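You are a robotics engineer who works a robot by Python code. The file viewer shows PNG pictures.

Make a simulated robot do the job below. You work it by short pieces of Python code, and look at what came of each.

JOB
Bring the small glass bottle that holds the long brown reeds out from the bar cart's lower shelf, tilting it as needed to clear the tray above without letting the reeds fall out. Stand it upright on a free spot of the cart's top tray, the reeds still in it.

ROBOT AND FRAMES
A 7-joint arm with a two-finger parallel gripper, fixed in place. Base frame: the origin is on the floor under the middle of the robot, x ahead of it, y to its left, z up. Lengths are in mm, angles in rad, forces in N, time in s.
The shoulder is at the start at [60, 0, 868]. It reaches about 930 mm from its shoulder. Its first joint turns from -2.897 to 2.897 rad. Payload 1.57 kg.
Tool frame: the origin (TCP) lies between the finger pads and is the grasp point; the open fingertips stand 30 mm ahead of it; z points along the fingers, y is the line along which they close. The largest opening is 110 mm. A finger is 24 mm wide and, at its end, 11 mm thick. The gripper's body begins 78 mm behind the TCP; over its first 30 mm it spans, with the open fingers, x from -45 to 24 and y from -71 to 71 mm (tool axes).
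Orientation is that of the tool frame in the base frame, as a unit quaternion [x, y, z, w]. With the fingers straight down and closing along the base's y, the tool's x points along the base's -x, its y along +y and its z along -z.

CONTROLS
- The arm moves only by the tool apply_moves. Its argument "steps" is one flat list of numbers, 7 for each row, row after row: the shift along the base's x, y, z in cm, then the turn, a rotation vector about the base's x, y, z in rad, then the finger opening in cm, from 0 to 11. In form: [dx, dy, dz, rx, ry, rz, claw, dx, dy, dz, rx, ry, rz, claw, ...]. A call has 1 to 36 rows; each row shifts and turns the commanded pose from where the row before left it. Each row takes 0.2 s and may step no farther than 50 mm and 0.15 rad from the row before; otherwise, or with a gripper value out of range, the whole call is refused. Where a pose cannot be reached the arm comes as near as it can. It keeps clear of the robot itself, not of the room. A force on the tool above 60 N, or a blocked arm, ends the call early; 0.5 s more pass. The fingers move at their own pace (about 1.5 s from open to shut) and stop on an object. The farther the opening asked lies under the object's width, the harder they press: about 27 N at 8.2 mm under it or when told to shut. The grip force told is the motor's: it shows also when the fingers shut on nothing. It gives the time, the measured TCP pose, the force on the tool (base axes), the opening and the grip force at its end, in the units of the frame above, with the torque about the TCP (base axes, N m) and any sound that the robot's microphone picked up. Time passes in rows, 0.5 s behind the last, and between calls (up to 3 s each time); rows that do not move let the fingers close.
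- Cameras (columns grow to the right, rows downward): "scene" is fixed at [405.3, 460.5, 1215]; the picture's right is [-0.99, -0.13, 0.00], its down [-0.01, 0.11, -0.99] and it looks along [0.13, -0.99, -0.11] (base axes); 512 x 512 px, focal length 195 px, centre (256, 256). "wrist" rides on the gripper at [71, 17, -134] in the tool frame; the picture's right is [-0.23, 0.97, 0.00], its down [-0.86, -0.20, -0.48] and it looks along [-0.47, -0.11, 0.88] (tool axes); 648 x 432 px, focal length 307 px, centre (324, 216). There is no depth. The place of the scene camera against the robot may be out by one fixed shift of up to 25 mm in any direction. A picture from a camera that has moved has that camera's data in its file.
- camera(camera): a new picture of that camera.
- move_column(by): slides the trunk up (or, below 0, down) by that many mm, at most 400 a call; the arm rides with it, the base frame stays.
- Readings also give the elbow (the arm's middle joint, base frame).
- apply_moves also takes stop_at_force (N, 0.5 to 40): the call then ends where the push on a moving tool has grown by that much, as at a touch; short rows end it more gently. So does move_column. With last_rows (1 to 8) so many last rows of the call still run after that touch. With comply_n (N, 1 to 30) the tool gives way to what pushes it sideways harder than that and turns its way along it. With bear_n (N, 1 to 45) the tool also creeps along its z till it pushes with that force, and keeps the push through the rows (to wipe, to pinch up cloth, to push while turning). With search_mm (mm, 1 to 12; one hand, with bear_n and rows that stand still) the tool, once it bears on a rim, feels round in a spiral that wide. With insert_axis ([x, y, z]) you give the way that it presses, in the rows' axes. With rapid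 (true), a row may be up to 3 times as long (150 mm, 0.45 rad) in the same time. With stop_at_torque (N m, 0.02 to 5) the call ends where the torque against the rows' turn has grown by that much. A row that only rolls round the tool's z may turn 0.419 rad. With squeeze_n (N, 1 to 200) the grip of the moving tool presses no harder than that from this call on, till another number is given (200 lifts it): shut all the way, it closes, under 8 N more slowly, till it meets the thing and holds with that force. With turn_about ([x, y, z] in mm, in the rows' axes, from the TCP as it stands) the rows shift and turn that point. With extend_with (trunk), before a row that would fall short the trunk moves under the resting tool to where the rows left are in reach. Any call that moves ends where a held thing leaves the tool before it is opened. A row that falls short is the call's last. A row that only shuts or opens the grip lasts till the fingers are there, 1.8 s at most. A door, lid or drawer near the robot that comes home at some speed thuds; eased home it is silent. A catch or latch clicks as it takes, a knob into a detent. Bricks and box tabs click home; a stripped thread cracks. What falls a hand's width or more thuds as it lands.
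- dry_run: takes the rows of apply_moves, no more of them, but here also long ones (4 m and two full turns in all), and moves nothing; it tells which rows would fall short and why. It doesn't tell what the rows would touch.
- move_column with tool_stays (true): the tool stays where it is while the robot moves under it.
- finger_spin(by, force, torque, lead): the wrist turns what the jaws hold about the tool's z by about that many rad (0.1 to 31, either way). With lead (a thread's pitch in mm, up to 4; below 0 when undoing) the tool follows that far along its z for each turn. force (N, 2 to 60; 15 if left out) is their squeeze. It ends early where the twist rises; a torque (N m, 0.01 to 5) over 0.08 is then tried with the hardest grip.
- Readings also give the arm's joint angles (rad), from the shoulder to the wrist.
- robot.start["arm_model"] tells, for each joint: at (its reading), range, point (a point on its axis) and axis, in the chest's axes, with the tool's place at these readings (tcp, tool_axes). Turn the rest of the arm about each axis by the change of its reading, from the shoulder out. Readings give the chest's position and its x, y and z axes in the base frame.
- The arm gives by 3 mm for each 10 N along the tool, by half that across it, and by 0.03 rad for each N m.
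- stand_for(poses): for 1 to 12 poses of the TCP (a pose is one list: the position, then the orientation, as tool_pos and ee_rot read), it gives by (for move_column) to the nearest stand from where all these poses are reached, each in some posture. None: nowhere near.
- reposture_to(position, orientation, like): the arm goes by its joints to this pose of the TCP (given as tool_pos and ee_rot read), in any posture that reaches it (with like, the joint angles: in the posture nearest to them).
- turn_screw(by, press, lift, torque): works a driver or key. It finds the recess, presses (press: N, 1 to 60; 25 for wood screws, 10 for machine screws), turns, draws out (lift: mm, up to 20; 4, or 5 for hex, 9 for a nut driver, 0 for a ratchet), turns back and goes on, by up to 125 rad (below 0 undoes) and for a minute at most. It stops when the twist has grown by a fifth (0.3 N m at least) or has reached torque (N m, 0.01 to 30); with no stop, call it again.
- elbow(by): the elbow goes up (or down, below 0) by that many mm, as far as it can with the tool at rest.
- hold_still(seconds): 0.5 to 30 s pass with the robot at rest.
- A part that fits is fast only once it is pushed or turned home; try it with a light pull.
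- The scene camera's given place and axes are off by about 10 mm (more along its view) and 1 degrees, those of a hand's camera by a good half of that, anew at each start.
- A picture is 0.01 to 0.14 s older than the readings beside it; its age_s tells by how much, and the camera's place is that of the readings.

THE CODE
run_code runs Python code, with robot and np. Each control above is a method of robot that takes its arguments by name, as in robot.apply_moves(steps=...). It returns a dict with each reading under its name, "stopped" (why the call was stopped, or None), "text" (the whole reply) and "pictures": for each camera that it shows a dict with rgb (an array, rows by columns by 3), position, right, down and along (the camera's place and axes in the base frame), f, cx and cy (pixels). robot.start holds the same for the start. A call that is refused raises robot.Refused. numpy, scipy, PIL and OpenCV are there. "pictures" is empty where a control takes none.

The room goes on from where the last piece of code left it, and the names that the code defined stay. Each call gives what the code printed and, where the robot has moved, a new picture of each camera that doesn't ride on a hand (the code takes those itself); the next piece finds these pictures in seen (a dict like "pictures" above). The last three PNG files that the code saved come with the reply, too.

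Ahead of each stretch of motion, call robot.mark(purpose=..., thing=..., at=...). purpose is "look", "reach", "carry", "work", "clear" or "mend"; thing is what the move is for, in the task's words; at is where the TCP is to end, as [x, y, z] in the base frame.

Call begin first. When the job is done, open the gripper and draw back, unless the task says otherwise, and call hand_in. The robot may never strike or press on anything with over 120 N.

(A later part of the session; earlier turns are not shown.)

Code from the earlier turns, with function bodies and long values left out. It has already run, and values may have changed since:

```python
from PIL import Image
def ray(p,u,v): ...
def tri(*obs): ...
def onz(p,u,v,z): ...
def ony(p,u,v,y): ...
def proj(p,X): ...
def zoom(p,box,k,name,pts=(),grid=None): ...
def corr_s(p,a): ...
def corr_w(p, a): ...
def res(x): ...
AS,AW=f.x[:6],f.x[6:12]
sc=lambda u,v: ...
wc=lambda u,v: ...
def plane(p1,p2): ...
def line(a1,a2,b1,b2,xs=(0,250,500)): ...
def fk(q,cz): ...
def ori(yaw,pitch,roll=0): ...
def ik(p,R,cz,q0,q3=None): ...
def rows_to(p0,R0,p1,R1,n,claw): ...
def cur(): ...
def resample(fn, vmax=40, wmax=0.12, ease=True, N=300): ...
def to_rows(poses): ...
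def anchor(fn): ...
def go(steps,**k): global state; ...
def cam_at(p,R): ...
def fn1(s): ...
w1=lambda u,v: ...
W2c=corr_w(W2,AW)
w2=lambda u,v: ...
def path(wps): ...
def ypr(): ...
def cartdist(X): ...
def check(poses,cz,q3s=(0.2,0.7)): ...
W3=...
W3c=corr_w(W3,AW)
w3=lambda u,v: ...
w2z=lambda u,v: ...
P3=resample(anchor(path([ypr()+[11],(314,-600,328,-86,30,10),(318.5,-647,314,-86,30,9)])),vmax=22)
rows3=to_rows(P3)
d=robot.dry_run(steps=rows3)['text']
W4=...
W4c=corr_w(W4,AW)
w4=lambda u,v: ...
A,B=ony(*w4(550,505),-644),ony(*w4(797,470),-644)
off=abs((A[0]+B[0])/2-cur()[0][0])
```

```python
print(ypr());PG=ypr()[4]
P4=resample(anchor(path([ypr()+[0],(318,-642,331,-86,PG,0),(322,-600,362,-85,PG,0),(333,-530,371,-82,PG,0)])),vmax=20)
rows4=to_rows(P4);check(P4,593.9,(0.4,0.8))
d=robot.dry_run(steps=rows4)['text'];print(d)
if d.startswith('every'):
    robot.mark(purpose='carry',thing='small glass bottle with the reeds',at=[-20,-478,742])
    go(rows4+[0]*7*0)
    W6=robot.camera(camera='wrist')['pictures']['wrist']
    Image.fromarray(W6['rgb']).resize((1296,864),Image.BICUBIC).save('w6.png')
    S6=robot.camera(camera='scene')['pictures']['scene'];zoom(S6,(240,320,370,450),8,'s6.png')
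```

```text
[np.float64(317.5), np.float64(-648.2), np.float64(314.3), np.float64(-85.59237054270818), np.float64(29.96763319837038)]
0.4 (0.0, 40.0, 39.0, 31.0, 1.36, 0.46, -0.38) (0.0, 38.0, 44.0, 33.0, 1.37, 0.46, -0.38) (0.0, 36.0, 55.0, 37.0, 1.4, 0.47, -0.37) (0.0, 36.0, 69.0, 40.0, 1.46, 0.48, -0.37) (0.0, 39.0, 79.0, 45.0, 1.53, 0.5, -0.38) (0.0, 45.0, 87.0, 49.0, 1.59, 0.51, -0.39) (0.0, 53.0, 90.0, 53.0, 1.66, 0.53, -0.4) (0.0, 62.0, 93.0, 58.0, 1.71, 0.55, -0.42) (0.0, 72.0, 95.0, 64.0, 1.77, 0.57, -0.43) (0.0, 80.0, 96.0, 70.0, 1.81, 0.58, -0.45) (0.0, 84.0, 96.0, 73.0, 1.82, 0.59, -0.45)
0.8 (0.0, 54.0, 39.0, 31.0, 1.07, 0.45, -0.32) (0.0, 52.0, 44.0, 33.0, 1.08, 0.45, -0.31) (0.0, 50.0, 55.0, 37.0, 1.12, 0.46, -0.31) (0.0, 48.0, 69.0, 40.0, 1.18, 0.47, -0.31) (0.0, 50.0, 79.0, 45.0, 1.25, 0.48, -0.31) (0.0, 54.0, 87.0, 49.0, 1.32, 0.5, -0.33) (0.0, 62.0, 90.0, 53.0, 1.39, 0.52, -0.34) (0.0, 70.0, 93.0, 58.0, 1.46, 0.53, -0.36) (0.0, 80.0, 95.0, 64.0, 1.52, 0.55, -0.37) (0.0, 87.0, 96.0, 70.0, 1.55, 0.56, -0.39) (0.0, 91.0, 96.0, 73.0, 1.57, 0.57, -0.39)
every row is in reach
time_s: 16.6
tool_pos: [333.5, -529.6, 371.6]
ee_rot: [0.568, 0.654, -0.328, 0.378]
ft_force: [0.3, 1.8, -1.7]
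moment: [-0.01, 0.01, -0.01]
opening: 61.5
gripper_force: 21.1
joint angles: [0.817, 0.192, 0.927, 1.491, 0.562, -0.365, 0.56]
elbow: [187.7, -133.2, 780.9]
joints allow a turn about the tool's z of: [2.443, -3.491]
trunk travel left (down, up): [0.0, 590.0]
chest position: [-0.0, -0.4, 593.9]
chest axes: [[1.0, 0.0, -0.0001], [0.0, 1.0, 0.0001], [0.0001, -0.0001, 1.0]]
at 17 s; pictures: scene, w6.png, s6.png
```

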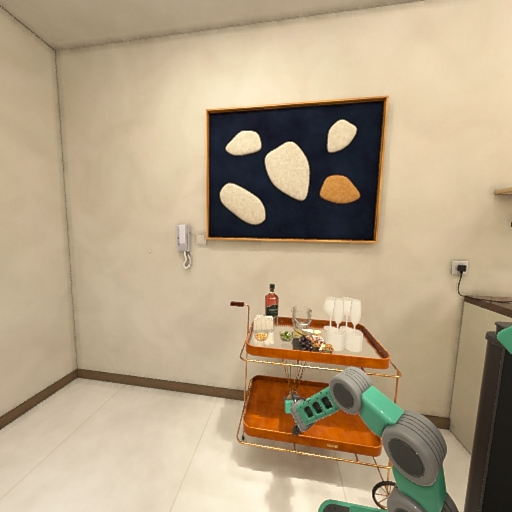

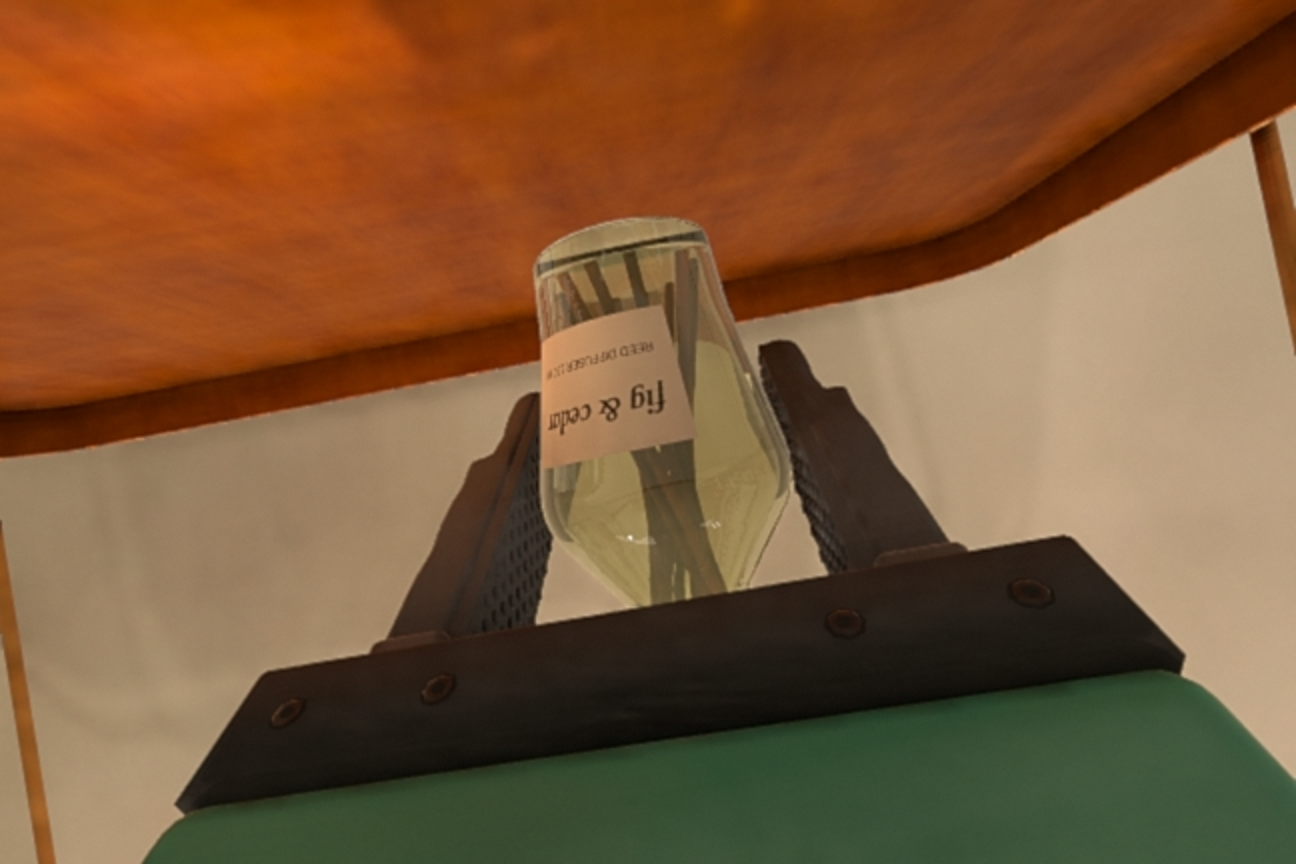

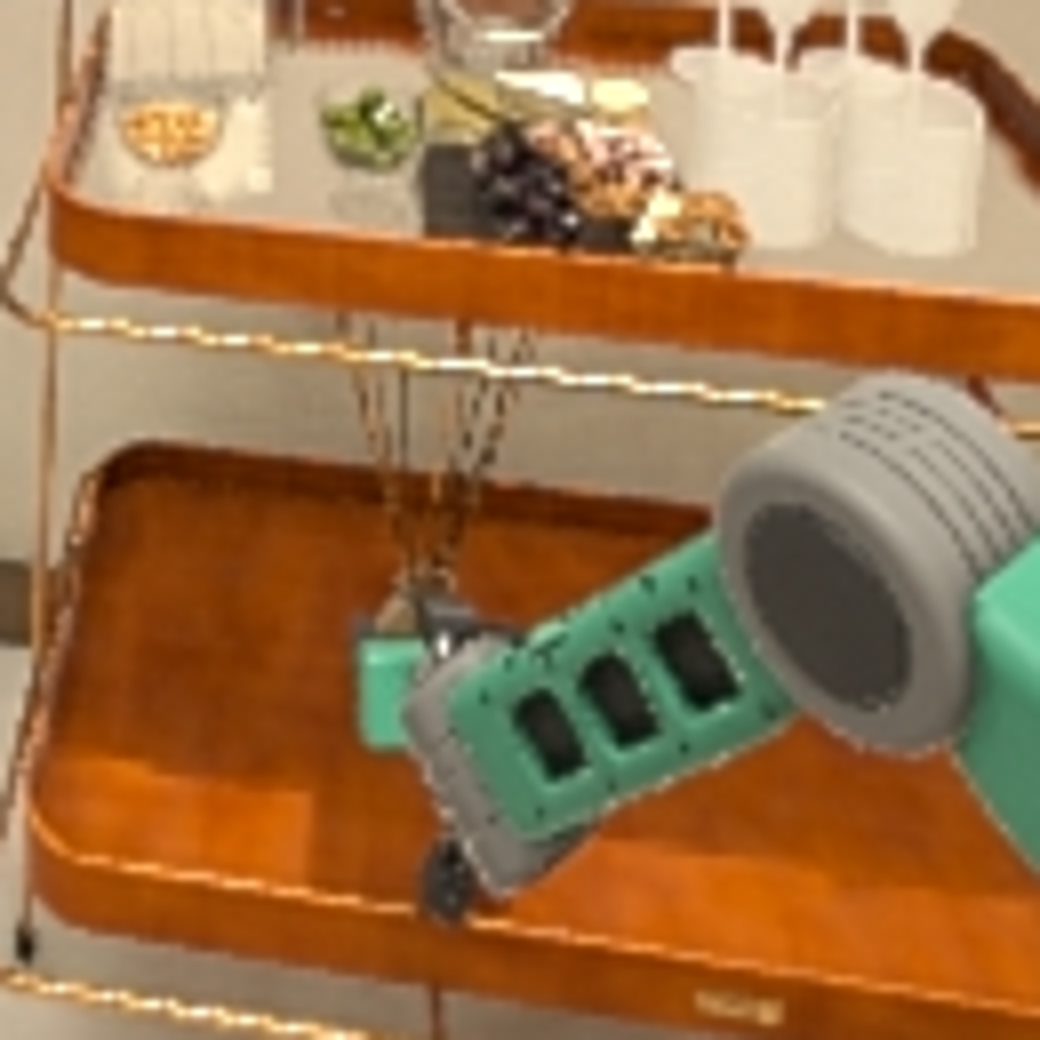

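```python
r=robot.hold_still(seconds=0.5);print(r['text']);state=r
wp=[ypr()+[0],(360,-420,371,-74,PG,0),(395,-320,371,-64,PG,0),(420,-268,392,-57,PG,0),(432,-262,480,-53,PG,0),(438,-262,640,-50,PG,0),(425,-275,770,-50,PG,0),(330,-350,815,-58,PG,0),(190,-410,820,-76,PG,0),(60,-425,818,-90,PG,0),(0,-425,812,-95,PG,0)]
P5=resample(anchor(path(wp)),vmax=28,wmax=0.08);print(len(P5))
def bottle_clear(poses):
    out=[]
    for p,R,c in poses:
        an=np.linspace(0,2*np.pi,16,endpoint=False);ring=np.c_[np.cos(an),np.sin(an),0*an]
        b=np.vstack([p+ring*r+[0,0,h] for r,h in[(24,-54),(32,6),(18,54)]])
        rd=np.vstack([p+ring*(12+(h-54)*0.3)+[0,0,h] for h in np.linspace(54,268,12)])
        out.append((*p.round(),round(cartdist(b).min()),round(cartdist(rd).min())))
    print([tuple(map(int,o)) for o in out])
bottle_clear(P5);check(P5[::3],593.9,(0.8,))
rows5=to_rows(P5)
print(robot.dry_run(steps=to_rows(P5[::2]))['text'])
```

```text
time_s: 17.1
tool_pos: [333.5, -529.8, 371.8]
ee_rot: [0.568, 0.654, -0.327, 0.378]
ft_force: [0.3, -0.3, -1.6]
mean force: [-0.16, -0.08, -1.88]
moment: [-0.01, -0.01, 0.0]
opening: 61.5
gripper_force: 20.7
joint angles: [0.817, 0.192, 0.927, 1.491, 0.562, -0.365, 0.559]
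elbow: [187.7, -133.2, 780.9]
trunk travel left (down, up): [0.0, 590.0]
chest position: [-0.0, -0.4, 593.9]
chest axes: [[1.0, 0.0, -0.0001], [0.0, 1.0, 0.0001], [0.0001, -0.0001, 1.0]]
44
[(334, -530, 372, 68, 24), (335, -521, 372, 68, 24), (339, -503, 372, 52, 24), (345, -475, 371, 32, 25), (352, -448, 371, 27, 25), (360, -422, 371, 27, 25), (368, -395, 371, 27, 25), (376, -369, 371, 39, 25), (386, -343, 371, 61, 25), (396, -317, 371, 85, 25), (407, -292, 376, 110, 23), (418, -270, 389, 135, 35), (425, -265, 415, 150, 40), (429, -263, 442, 166, 49), (431, -262, 470, 172, 58), (433, -262, 498, 150, 66), (435, -262, 526, 131, 74), (436, -262, 553, 115, 82), (437, -262, 581, 104, 90), (438, -262, 609, 99, 98), (438, -262, 637, 89, 106), (437, -263, 665, 85, 113), (436, -264, 692, 87, 125), (434, -267, 720, 89, 140), (430, -270, 747, 88, 158), (423, -276, 773, 90, 169), (407, -291, 790, 87, 169), (387, -308, 800, 84, 166), (366, -325, 808, 78, 164), (344, -341, 813, 67, 161), (321, -355, 816, 58, 158), (296, -369, 817, 50, 155), (272, -381, 818, 46, 154), (246, -393, 819, 44, 153), (220, -402, 820, 45, 153), (193, -409, 820, 45, 153), (166, -414, 820, 45, 153), (138, -419, 820, 45, 153), (111, -422, 819, 44, 152), (83, -424, 819, 44, 152), (55, -425, 818, 43, 151), (28, -425, 815, 40, 148), (9, -425, 813, 38, 146), (0, -425, 812, 37, 145)]
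0.8 (0.0, 90.0, 96.0, 74.0, 1.57, 0.56, -0.39) (0.0, 127.0, 73.0, 109.0, 1.73, 0.62, -0.44) (0.0, 184.0, 56.0, 175.0, 1.92, 0.72, -0.48) (0.0, 239.0, 80.0, 237.0, 2.04, 0.8, -0.48) (0.0, 262.0, 143.0, 297.0, 2.14, 0.75, -0.4) (0.0, 241.0, 142.0, 275.0, 2.16, 0.62, -0.19) (0.0, 234.0, 101.0, 237.0, 2.09, 0.55, 0.05) (0.0, 251.0, 51.0, 224.0, 1.94, 0.56, 0.28) (0.0, 284.0, 69.0, 228.0, 1.73, 0.59, 0.48) (0.0, 294.0, 78.0, 218.0, 1.61, 0.49, 0.62) (0.0, 279.0, 71.0, 196.0, 1.6, 0.31, 0.68) (0.0, 265.0, 73.0, 177.0, 1.6, 0.25, 0.7) (0.0, 258.0, 74.0, 167.0, 1.62, 0.2, 0.72) (0.0, 253.0, 72.0, 160.0, 1.63, 0.06, 0.72) (0.0, 248.0, 67.0, 154.0, 1.64, -0.17, 0.7)
would fall short: row 13, 14, 15, 16, 17, 18, 19, 20, 21 (row 13: the arm would meet the robot's body; short by 22.0 mm and 0.0 rad; another posture of the arm reaches the last pose; with extend_with the robot looks for a place from which the rows are in reach)
at 17 s; pictures: scene
```

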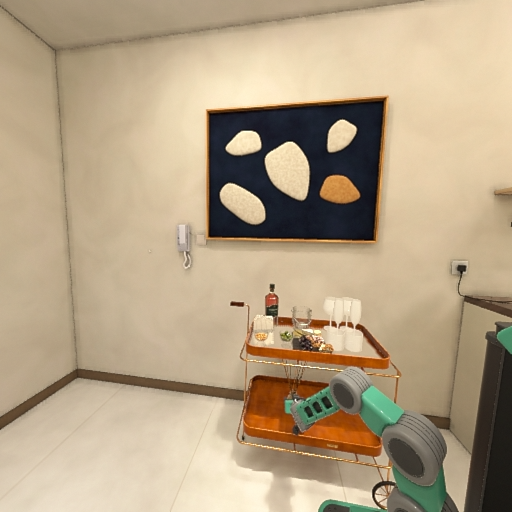

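```python
wp=[ypr()+[0],(360,-420,371,-74,PG,0),(400,-305,371,-63,PG,0),(420,-266,390,-57,PG,0),(428,-260,450,-54,PG,0),(430,-262,530,-52,PG,0)]
P5=resample(anchor(path(wp)),vmax=26,wmax=0.08);print(len(P5));bottle_clear(P5)
rows5=to_rows(P5)
d=robot.dry_run(steps=rows5)['text'];print(d)
if d.startswith('every'):
    robot.mark(purpose='carry',thing='small glass bottle with the reeds',at=[-20,-478,742])
    go(rows5)
    W7=robot.camera(camera='wrist')['pictures']['wrist']
    Image.fromarray(W7['rgb']).resize((1296,864),Image.BICUBIC).save('w7.png')
    S7=robot.camera(camera='scene')['pictures']['scene'];zoom(S7,(210,310,350,450),8,'s7.png')
```

```text
20
[(334, -530, 372, 68, 24), (335, -522, 372, 68, 24), (339, -505, 372, 54, 24), (344, -481, 371, 35, 25), (350, -457, 371, 27, 25), (357, -432, 371, 27, 25), (363, -408, 371, 27, 25), (371, -384, 371, 30, 25), (379, -361, 371, 45, 25), (387, -337, 371, 66, 25), (396, -314, 371, 87, 25), (406, -291, 373, 110, 26), (417, -271, 384, 132, 35), (424, -263, 405, 147, 41), (427, -261, 430, 161, 48), (428, -260, 455, 176, 56), (429, -260, 480, 165, 62), (430, -261, 505, 146, 69), (430, -261, 522, 134, 73), (430, -262, 530, 128, 75)]
every row is in reach
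time_s: 21.2
tool_pos: [429.9, -260.4, 530.8]
ee_rot: [0.379, 0.78, -0.219, 0.447]
ft_force: [0.3, -0.6, -1.0]
moment: [-0.04, -0.03, 0.02]
opening: 61.5
gripper_force: 21.3
joint angles: [0.208, -0.553, 0.693, 2.213, 0.595, -0.11, 0.471]
elbow: [39.5, 5.9, 876.4]
joints allow a turn about the tool's z of: [2.443, -3.491]
trunk travel left (down, up): [0.0, 590.0]
chest position: [-0.0, -0.3, 593.9]
chest axes: [[1.0, 0.0, -0.0001], [0.0, 1.0, 0.0], [0.0001, 0.0, 1.0]]
at 21 s; pictures: scene, w7.png, s7.png
```

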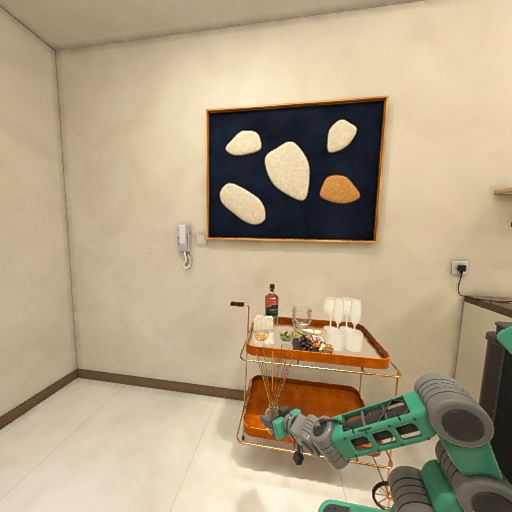

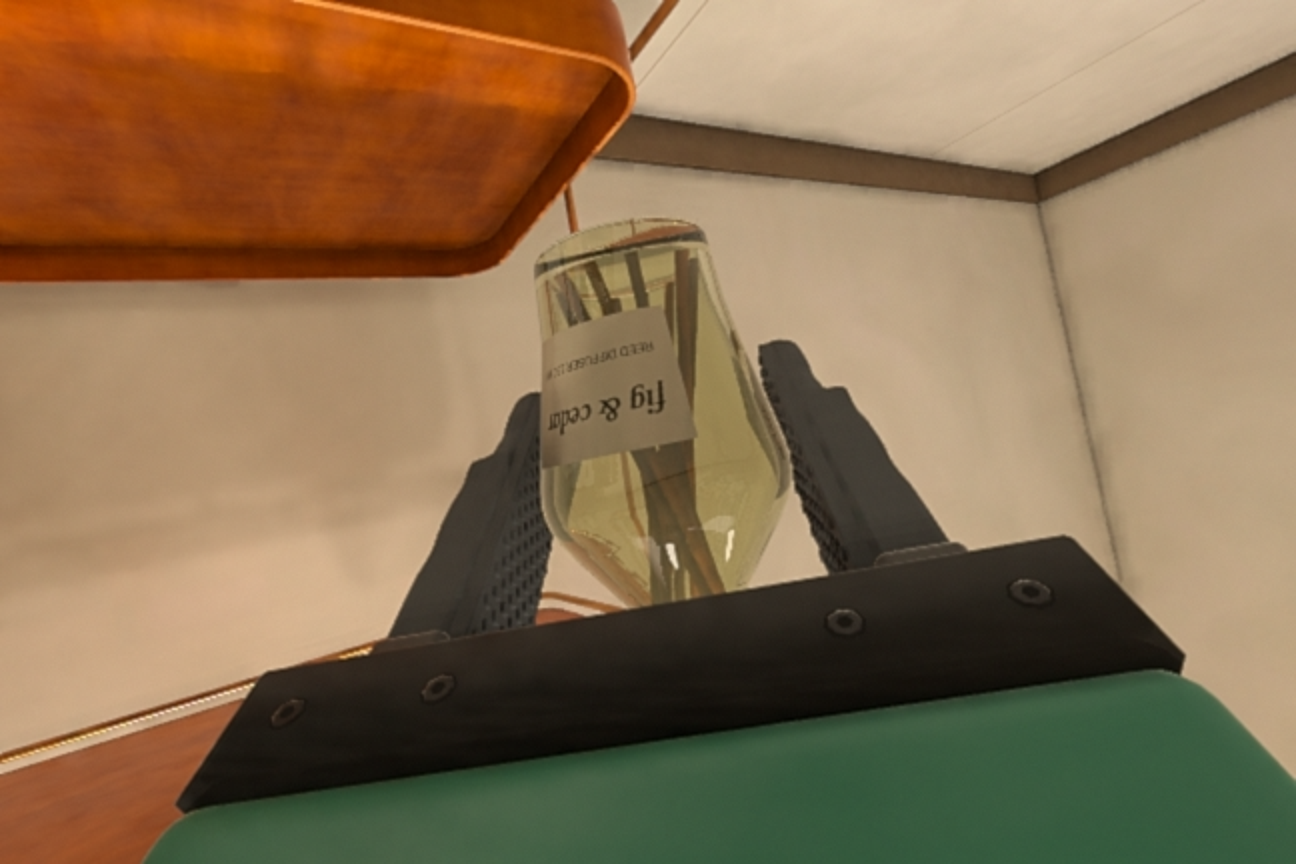

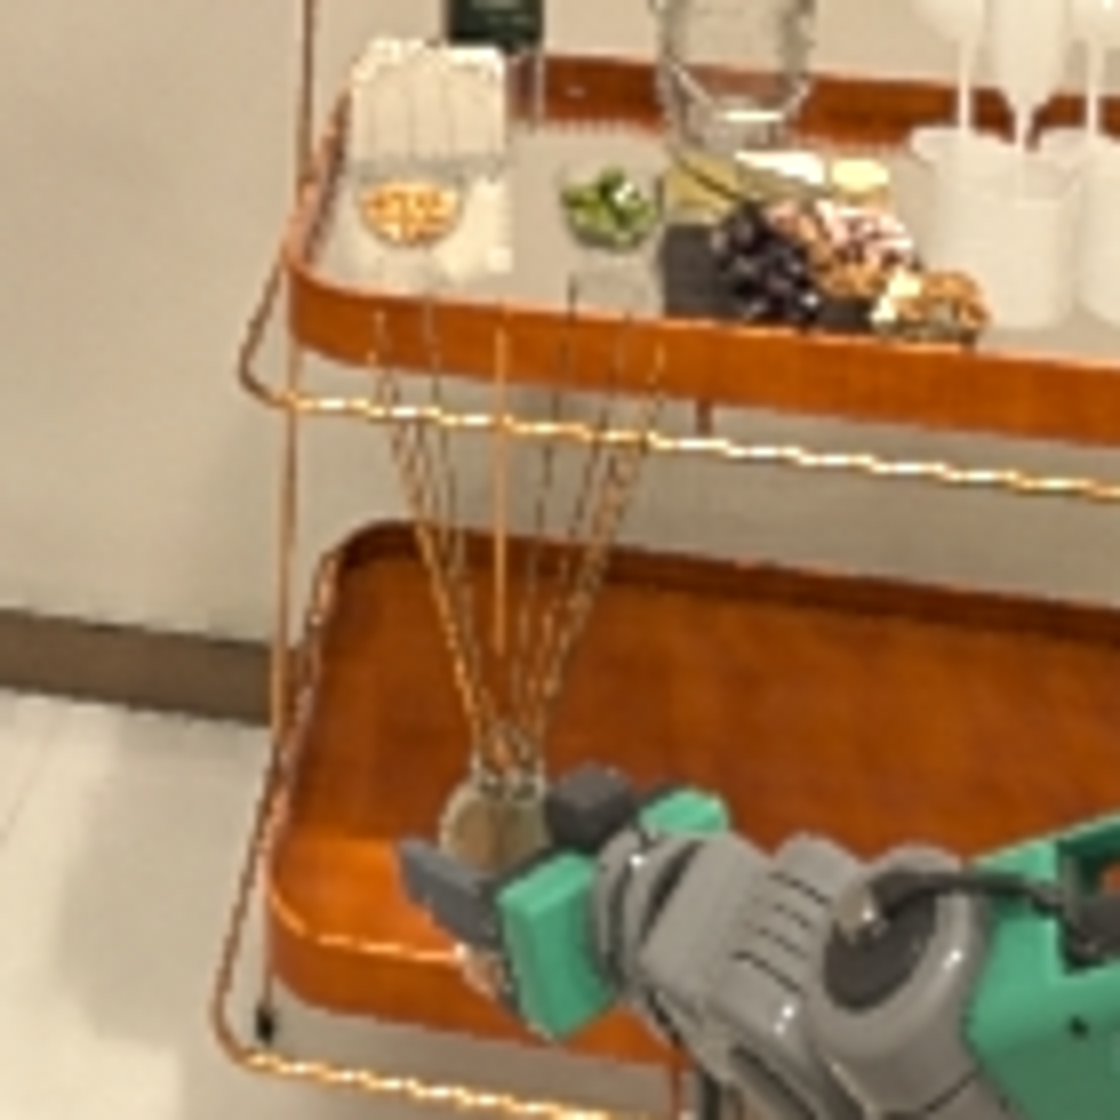

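```python
robot.mark(purpose='carry',thing='small glass bottle with the reeds',at=[-20,-478,742])
state=robot.move_column(by=275);print(state['text'])
wp=[ypr()+[0],(320,-345,812,-60,PG,0),(190,-395,813,-76,PG,0),(70,-412,812,-89,PG,0),(-5,-420,806,-95,PG,0)]
P6=resample(anchor(path(wp)),vmax=30,wmax=0.08);print(len(P6));bottle_clear(P6)
rows6=to_rows(P6)
d=robot.dry_run(steps=rows6)['text'];print(d)
W8=robot.camera(camera='wrist')['pictures']['wrist']
if d.startswith('every') and state['stopped'] is None and cur()[0][2]>795:
    go(rows6)
    W9=robot.camera(camera='wrist')['pictures']['wrist']
    Image.fromarray(W9['rgb']).resize((1944,1296),Image.BICUBIC).save('w9.png')
    S9=robot.camera(camera='scene')['pictures']['scene'];zoom(S9,(280,250,420,390),8,'s9.png')
```

```text
time_s: 25.3
tool_pos: [430.5, -260.9, 804.7]
ee_rot: [0.379, 0.779, -0.22, 0.449]
ft_force: [0.5, 0.7, -1.8]
moment: [-0.01, 0.0, 0.0]
opening: 61.5
gripper_force: 20.1
joint angles: [0.208, -0.548, 0.677, 2.218, 0.597, -0.105, 0.468]
elbow: [35.3, 5.1, 1150.5]
trunk travel left (down, up): [-275.0, 315.0]
chest position: [-0.9, -0.5, 865.6]
chest axes: [[1.0, 0.0, 0.0], [0.0, 1.0, 0.0], [0.0, 0.0, 1.0]]
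19
[(430, -261, 805, 120, 201), (423, -268, 805, 116, 197), (409, -281, 807, 107, 189), (386, -300, 809, 96, 178), (363, -318, 810, 85, 169), (338, -335, 812, 71, 162), (312, -349, 812, 60, 157), (285, -362, 812, 50, 152), (258, -374, 813, 44, 150), (230, -384, 813, 40, 148), (201, -392, 813, 38, 147), (172, -398, 813, 38, 146), (143, -403, 813, 38, 146), (113, -407, 813, 38, 146), (83, -410, 812, 37, 145), (54, -414, 811, 36, 144), (24, -417, 809, 34, 142), (5, -419, 807, 32, 140), (-5, -420, 806, 31, 139)]
every row is in reach
time_s: 28.1
tool_pos: [196.8, -392.6, 814.7]
ee_rot: [0.528, 0.687, -0.305, 0.396]
ft_force: [0.5, -0.1, -1.8]
moment: [0.0, -0.01, 0.05]
opening: 61.5
gripper_force: 20.9
joint angles: [1.086, -0.768, 0.569, 2.45, 0.199, -0.143, 0.145]
elbow: [10.0, 93.1, 1139.2]
joints allow a turn about the tool's z of: [0.698, -3.142]
trunk travel left (down, up): [-273.0, 317.0]
chest position: [-1.0, -0.5, 865.5]
chest axes: [[1.0, 0.0, 0.0001], [0.0, 1.0, 0.0], [-0.0001, 0.0, 1.0]]
stops so far: 1
stopped in row 12: the arm was blocked (arm near the robot's body); the commanded pose is now the measured one
at 28 s; pictures: scene, w9.png, s9.png
```

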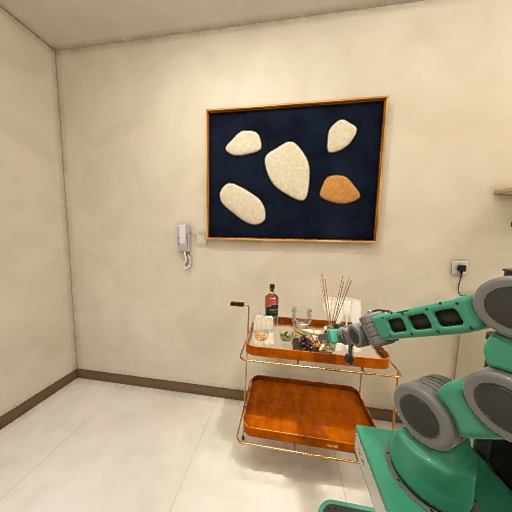

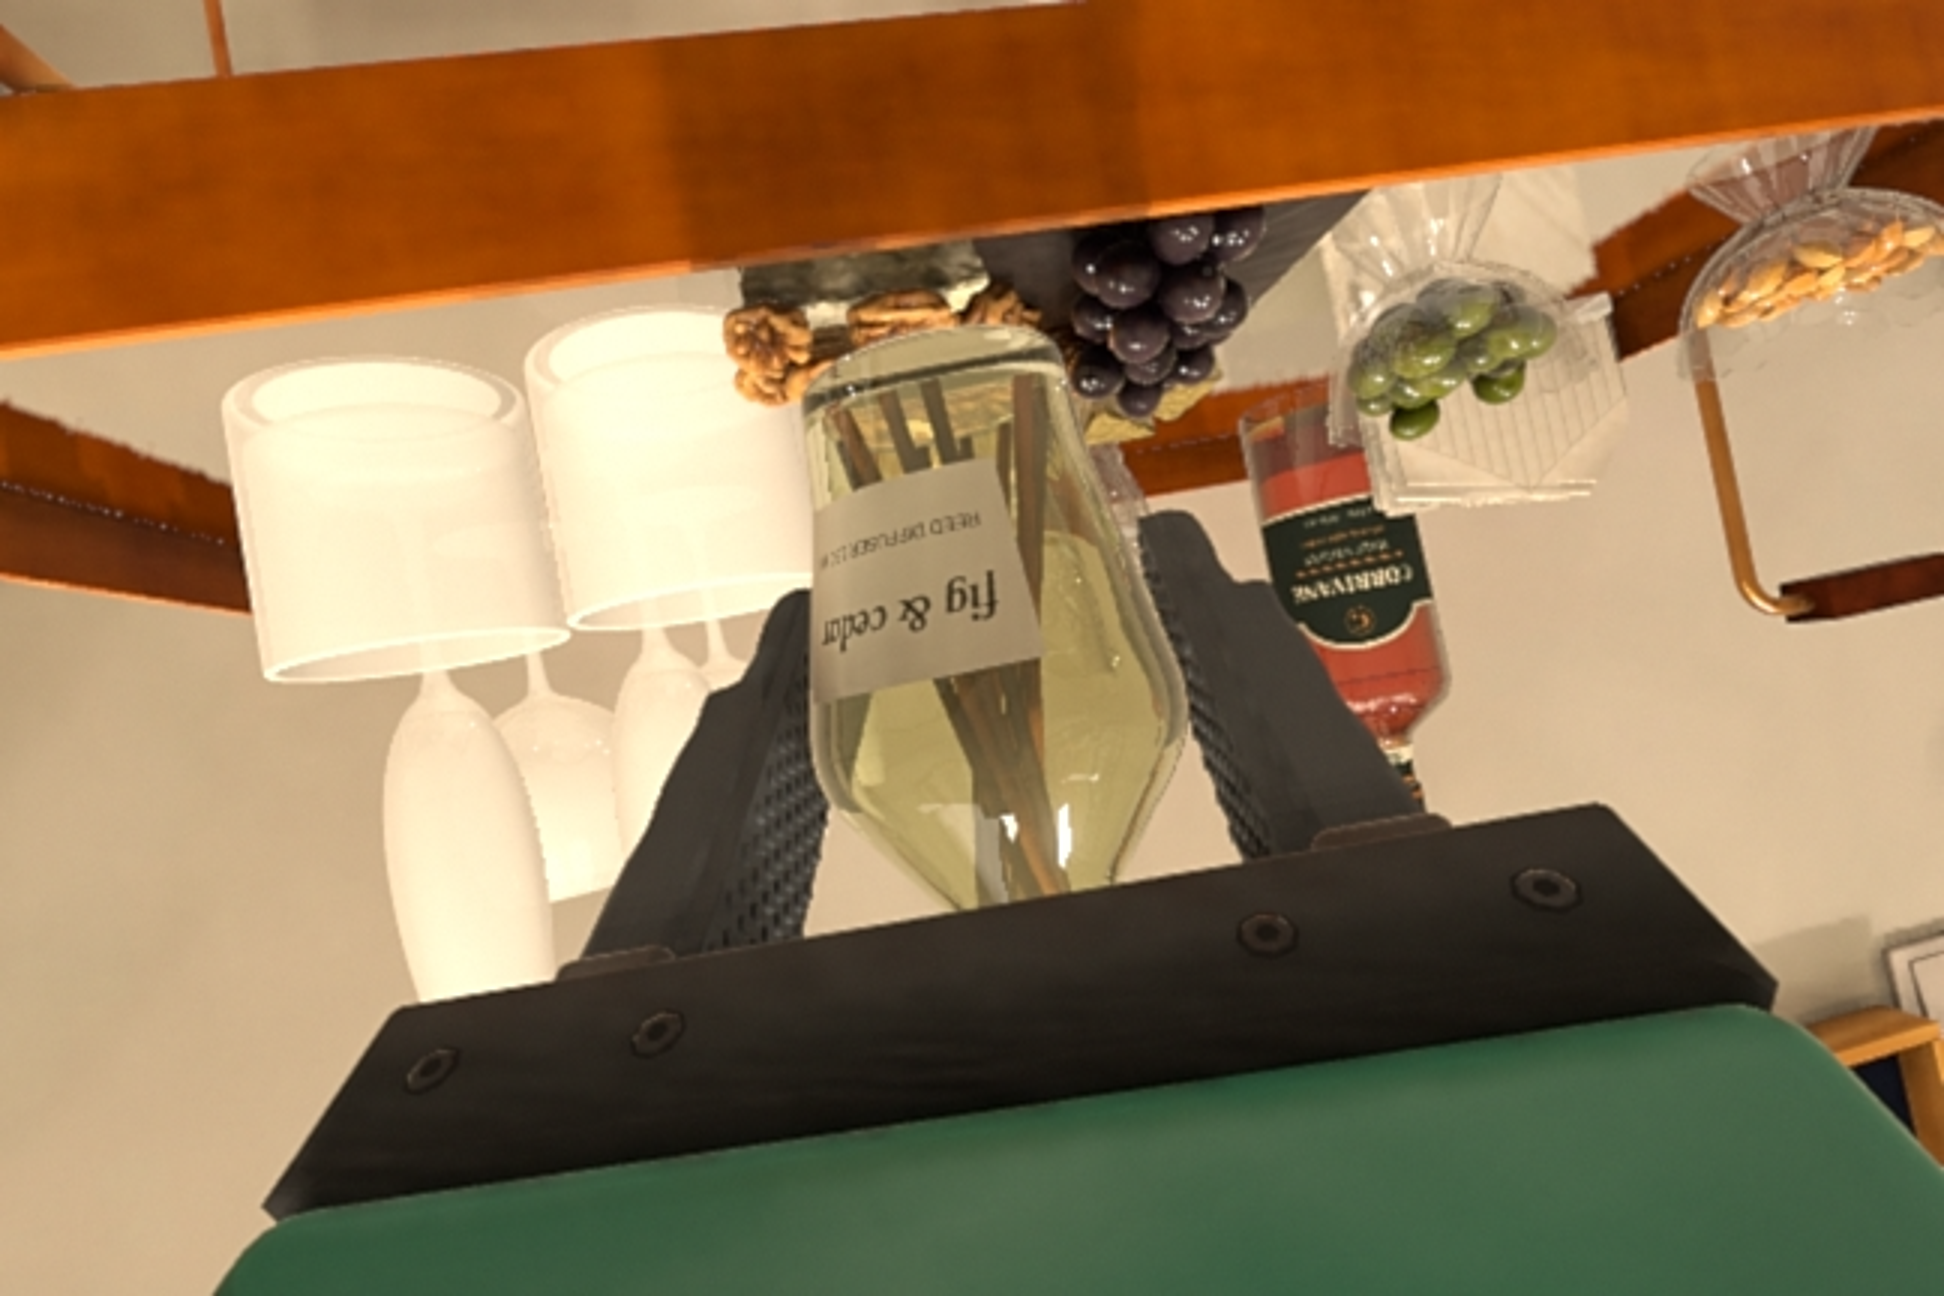

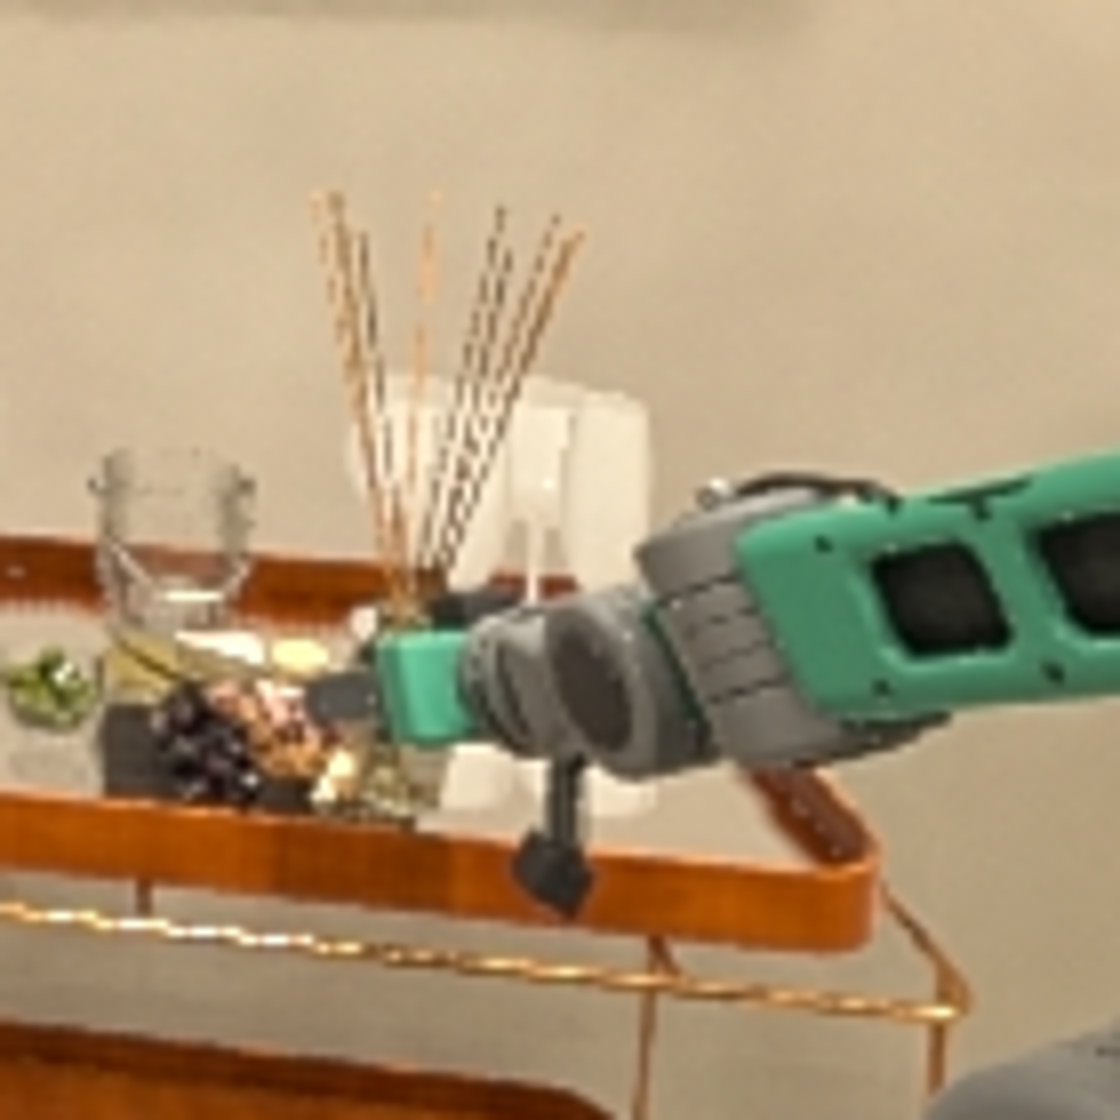

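```python
W9c=corr_w(W9,AW);w9=lambda u,v:(W9c,u/3,v/3);print(W9c['position'])
def onx(p,u,v,x):
    o,d=ray(p,u,v);return (o+d*(x-o[0])/d[0]).round(1)
print('front rim',line(w9(0,355),w9(1900,120),wc(545,0),wc(697,595),xs=(0,200,400)))
print('right rim top',onz(*w9(0,578),720),onz(*w9(248,612),720))
xr=onz(*w9(120,594),720)[0]+4
print('right floor',onx(*w9(0,485),xr),onx(*w9(232,540),xr),'mirror img',onx(*w9(10,402),xr),onx(*w9(225,483),xr))
print('tumb2 top centre',tri(w9(418,654),wc(277,40)),onz(*w9(418,654),769),'L',onz(*w9(265,675),769),'R',onz(*w9(570,633),769))
print('tumb1 top',onz(*w9(568,620),769),onz(*w9(710,601),769))
for uv in [(195,40),(277,130),(355,40),(230,110),(330,105)]: print(onz(*wc(*uv),769))
print('scene right rim',[onz(*sc(*uv),720) for uv in[(1017,520),(1000,532),(960,534),(930,420),(990,485)]])
print('olive',tri(w9(1455,345),wc(568,528)),'walnut',tri(w9(765,345),wc(538,232)))
for p,yw in [((196.8,-392.6,814.7),-75),((150,-445,822),-80),((80,-462,825),-88),((-20,-475,800),-96),((-20,-475,742),-96)]:
    for q3 in(0.3,0.57,0.9):
        q,e=ik(np.array(p),ori(yw,PG),865.5,np.array(state['joint angles']),q3);P=fk(q,865.5)[2];print(p,q.round(2),P[2].round(),P[3].round(),P[4].round())
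zoom(S9,(380,230,512,512),4,'s9b.png')
```

```text
[ 169.12300802 -239.4648956   812.21186435]
front rim [array([   0. , -420.4,  721.8]), array([ 200. , -421.5,  722.6]), array([ 400. , -422.6,  723.4])]
right rim top [ -82.8 -567.2  720. ] [ -78.8 -682.4  720. ]
right floor [ -76.7 -564.8  691.4] [ -76.7 -676.3  689. ] mirror img [ -76.7 -573.8  661.5] [ -76.7 -678.4  663. ]
tumb2 top centre (array([  47.3, -541.9,  771.1]), [2.6, 2.6]) [  38.7 -556.   769. ] L [   1.8 -541.1  769. ] R [  81.1 -572.7  769. ]
tumb1 top [  89.7 -540.8  769. ] [ 131.3 -556.4  769. ]
[  40.3 -581.8  769. ]
[  84.  -563.6  769. ]
[  57.8 -507.9  769. ]
[  70.5 -581.8  769. ]
[  80.  -532.3  769. ]
scene right rim [array([ -75.4, -442.5,  720. ]), array([ -55. , -424.6,  720. ]), array([ -24.5, -417. ,  720. ]), array([ -77.4, -585.1,  720. ]), array([ -78.8, -488.1,  720. ])]
olive (array([ 379.7, -503.7,  738.1]), [0.4, 0.4]) walnut (array([ 167.4, -460.7,  723.7]), [0.7, 0.7])
(196.8, -392.6, 814.7) [ 1.09 -0.6   0.34  2.57  0.19 -0.2   0.15] [ 20.  78. 995.] [  18.   83. 1155.] [ 129. -133.  987.]
(196.8, -392.6, 814.7) [ 1.09 -0.78  0.57  2.45  0.19 -0.14  0.14] [ 10.  97. 977.] [  12.   93. 1138.] [ 128. -130.  984.]
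(196.8, -392.6, 814.7) [ 1.09 -1.07  0.9   2.3   0.19 -0.03  0.11] [ -2. 122. 941.] [   3.  112. 1102.] [ 125. -126.  977.]
(150, -445, 822) [ 1.33 -0.45  0.3   2.46  0.05 -0.22  0.04] [  45.   66. 1007.] [  48.   52. 1167.] [ 104. -182.  996.]
(150, -445, 822) [ 1.33 -0.63  0.57  2.32  0.05 -0.17  0.04] [ 39.  90. 992.] [  45.   64. 1150.] [ 104. -179.  992.]
(150, -445, 822) [ 1.34 -0.89  0.9   2.16  0.05 -0.07  0.03] [ 32. 119. 963.] [  41.   82. 1120.] [ 102. -175.  987.]
(80, -462, 825) [ 1.52 -0.42  0.3   2.43  0.02 -0.21  0.01] [  57.   64. 1008.] [  58.   47. 1168.] [  71. -194.  998.]
(80, -462, 825) [ 1.52 -0.61  0.57  2.29  0.02 -0.16  0.01] [ 56.  89. 994.] [  57.   58. 1152.] [  71. -192.  995.]
(80, -462, 825) [ 1.52 -0.86  0.9   2.13  0.02 -0.07  0.01] [ 54. 119. 967.] [  57.   76. 1122.] [  70. -188.  990.]
(-20, -475, 800) [ 1.83 -0.28  0.3   2.39 -0.14 -0.31 -0.12] [  71.   42. 1016.] [  61.    2. 1172.] [   5. -213.  978.]
(-20, -475, 800) [ 1.83 -0.46  0.57  2.25 -0.13 -0.26 -0.11] [  78.   67. 1006.] [  64.   15. 1157.] [   6. -211.  976.]
(-20, -475, 800) [ 1.83 -0.71  0.9   2.08 -0.13 -0.17 -0.1 ] [ 86.  98. 985.] [  69.   34. 1131.] [   7. -206.  971.]
(-20, -475, 742) [ 1.83 -0.08  0.3   2.41 -0.16 -0.52 -0.16] [  64.   12. 1021.] [  46.  -55. 1166.] [   0. -226.  930.]
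(-20, -475, 742) [ 1.83 -0.26  0.57  2.27 -0.15 -0.47 -0.15] [  71.   40. 1017.] [  50.  -40. 1155.] [   1. -223.  928.]
(-20, -475, 742) [ 1.83 -0.51  0.9   2.1  -0.14 -0.38 -0.13] [  80.   74. 1002.] [  56.  -16. 1133.] [   3. -218.  924.]
at 28 s; pictures: s9b.png
```

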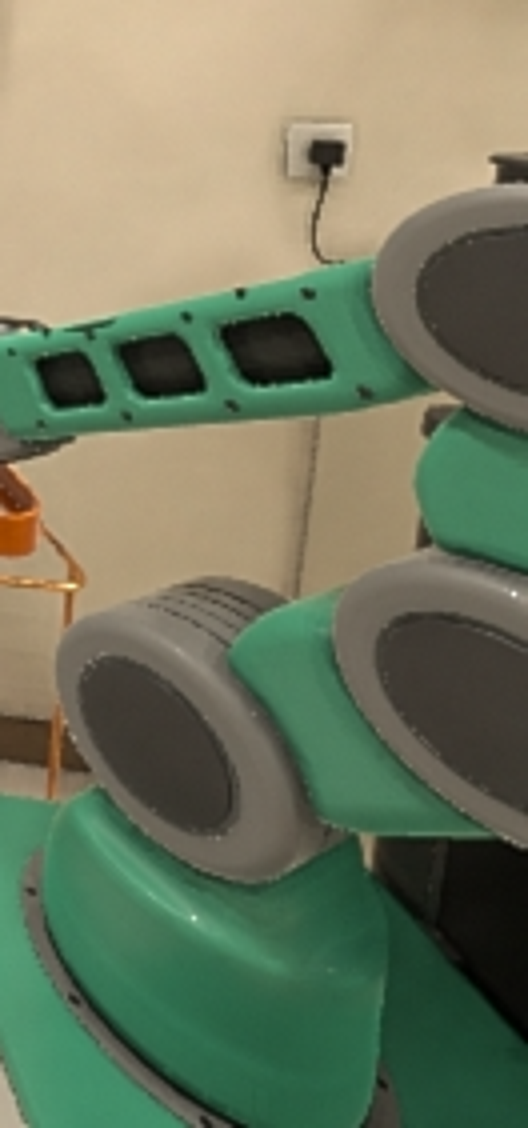

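```python
def rimdist(xy,xr=-75,yf=-426,rc=50):
    xy=np.atleast_2d(xy);a=xy[:,0]-xr;b=yf-xy[:,1]
    d=np.minimum(a,b);m=(a<rc)&(b<rc)
    return np.where(m,rc-np.hypot(rc-a,rc-b),d)
def margins(x,y,yw,op=74,tc=(42,-545),xr=-75,yf=-426):
    p=np.array([x,y,743.]);R=ori(yw,PG)
    F=np.array([p+R@[a,s*(op/2+t),c] for a in(-12,0,12) for s in(-1,1) for c,tt in[(30,11),(20,12),(10,17),(0,18),(-20,20),(-40,22)] for t in(0,tt/2,tt)])
    ft=(np.hypot(*(F[:,:2]-tc).T)-42).min()
    fr=np.hypot(np.maximum(rimdist(F[:,:2],xr,yf),0),np.maximum(F[:,2]-722,0)).min()
    return np.array([ft,fr,np.hypot(x-tc[0],y-tc[1])-42-31.5,rimdist(p[:2],xr,yf)[0]-27]).round(1)
for yw in(-90,-80,-72,-65,-58):
    best=max(((margins(x,y,yw).min(),x,y) for x in range(-40,10,2) for y in range(-490,-455,2)))
    print(yw,best,margins(best[1],best[2],yw))
wp=[ypr()+[0],(165,-428,821,-78,PG,0),(110,-450,826,-79,PG,0),(45,-458,826,-75,PG,0),(-18,-458,812,-68,PG,0)]
P7=resample(anchor(path(wp)),vmax=24,wmax=0.08);rows7=to_rows(P7)
q=np.array(state['joint angles'])
for p,R,c in P7[::2]+P7[-1:]:
    q,e=ik(p,R,865.5,q,0.57);P=fk(q,865.5)[2];print(p.round(),q.round(2),P[2].round(),P[3].round(),P[4].round())
print(robot.dry_run(steps=rows7)['text'])
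print(robot.dry_run(steps=rows7+[0,-1,-3.5,0,0,0,0]*2)['text'])
```

```text
-90 (np.float64(9.0), 8, -462) [ 9.1 21.3 16.2  9. ]
-80 (np.float64(12.8), -10, -466) [12.8 13.5 21.1 13. ]
-72 (np.float64(15.0), -2, -468) [16.  20.7 15.2 15. ]
-65 (np.float64(16.6), -8, -470) [19.7 18.1 16.6 17. ]
-58 (np.float64(15.8), -10, -472) [23.6 15.8 16.1 19. ]
[ 197. -393.  815.] [ 1.09 -0.78  0.57  2.45  0.19 -0.14  0.14] [ 10.  97. 977.] [  12.   93. 1138.] [ 129. -130.  984.]
[ 183. -412.  818.] [ 1.17 -0.72  0.57  2.4   0.15 -0.15  0.11] [ 20.  95. 983.] [  25.   83. 1143.] [ 123. -148.  988.]
[ 145. -439.  824.] [ 1.4  -0.67  0.57  2.35 -0.02 -0.15 -0.02] [ 44.  96. 988.] [  47.   75. 1148.] [  91. -173.  993.]
[  99. -452.  826.] [ 1.66 -0.63  0.57  2.31 -0.24 -0.14 -0.18] [ 68.  92. 992.] [  66.   64. 1150.] [  45. -186.  995.]
[  52. -458.  826.] [ 1.96 -0.53  0.57  2.25 -0.55 -0.08 -0.41] [  91.   73. 1000.] [  75.   34. 1155.] [ -19. -193.  991.]
[   5. -458.  820.] [ 2.21 -0.38  0.57  2.16 -0.8   0.02 -0.62] [  95.   46. 1011.] [  55.   -7. 1157.] [ -85. -195.  979.]
[ -18. -458.  812.] [ 2.31 -0.27  0.57  2.09 -0.9   0.07 -0.71] [  89.   31. 1016.] [  35.  -29. 1155.] [-119. -198.  968.]
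[ -18. -458.  812.] [ 2.31 -0.27  0.57  2.09 -0.9   0.07 -0.71] [  89.   31. 1016.] [  35.  -29. 1155.] [-119. -198.  968.]
every row is in reach
every row is in reach
at 28 s; pictures: scene
```

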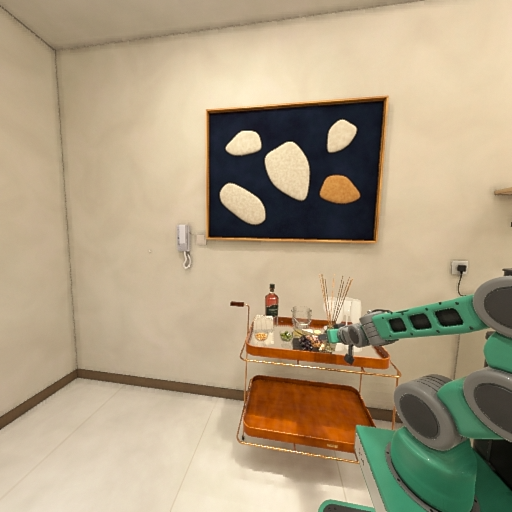

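```python
wp=[ypr()+[0],(168,-430,821,-78,PG,0),(110,-453,826,-81,PG,0),(50,-461,826,-79,PG,0),(-8,-462,810,-74,PG,0)]
P7=resample(anchor(path(wp)),vmax=24,wmax=0.08);rows7=to_rows(P7)
for ex in (0.15,0.3,0.45): print(ex,robot.dry_run(steps=rows7+[0,0,0,0,0,ex,0])['text'])
d=robot.dry_run(steps=rows7)['text'];print(d)
if d.startswith('every'):
    robot.mark(purpose='carry',thing='small glass bottle with the reeds',at=[-6,-468,743])
    go(rows7)
    W10=robot.camera(camera='wrist')['pictures']['wrist']
    Image.fromarray(W10['rgb']).resize((1944,1296),Image.BICUBIC).save('w10.png')
    S10=robot.camera(camera='scene')['pictures']['scene'];zoom(S10,(300,250,440,390),8,'s10.png')
```

```text
0.15 every row is in reach
0.3 every row is in reach
0.45 every row is in reach
every row is in reach
time_s: 30.9
tool_pos: [-8.7, -461.8, 810.1]
ee_rot: [0.523, 0.688, -0.303, 0.401]
ft_force: [-0.3, -0.4, -2.5]
moment: [-0.01, 0.0, -0.03]
opening: 61.5
gripper_force: 20.8
joint angles: [2.206, -0.422, 0.668, 2.11, -0.756, -0.026, -0.59]
elbow: [52.6, -6.6, 1154.2]
joints allow a turn about the tool's z of: [3.665, -2.443]
trunk travel left (down, up): [-273.0, 317.0]
chest position: [-1.0, -0.6, 865.6]
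chest axes: [[1.0, 0.0, 0.0001], [0.0, 1.0, 0.0001], [-0.0001, -0.0001, 1.0]]
stops so far: 1
at 31 s; pictures: scene, w10.png, s10.png
```

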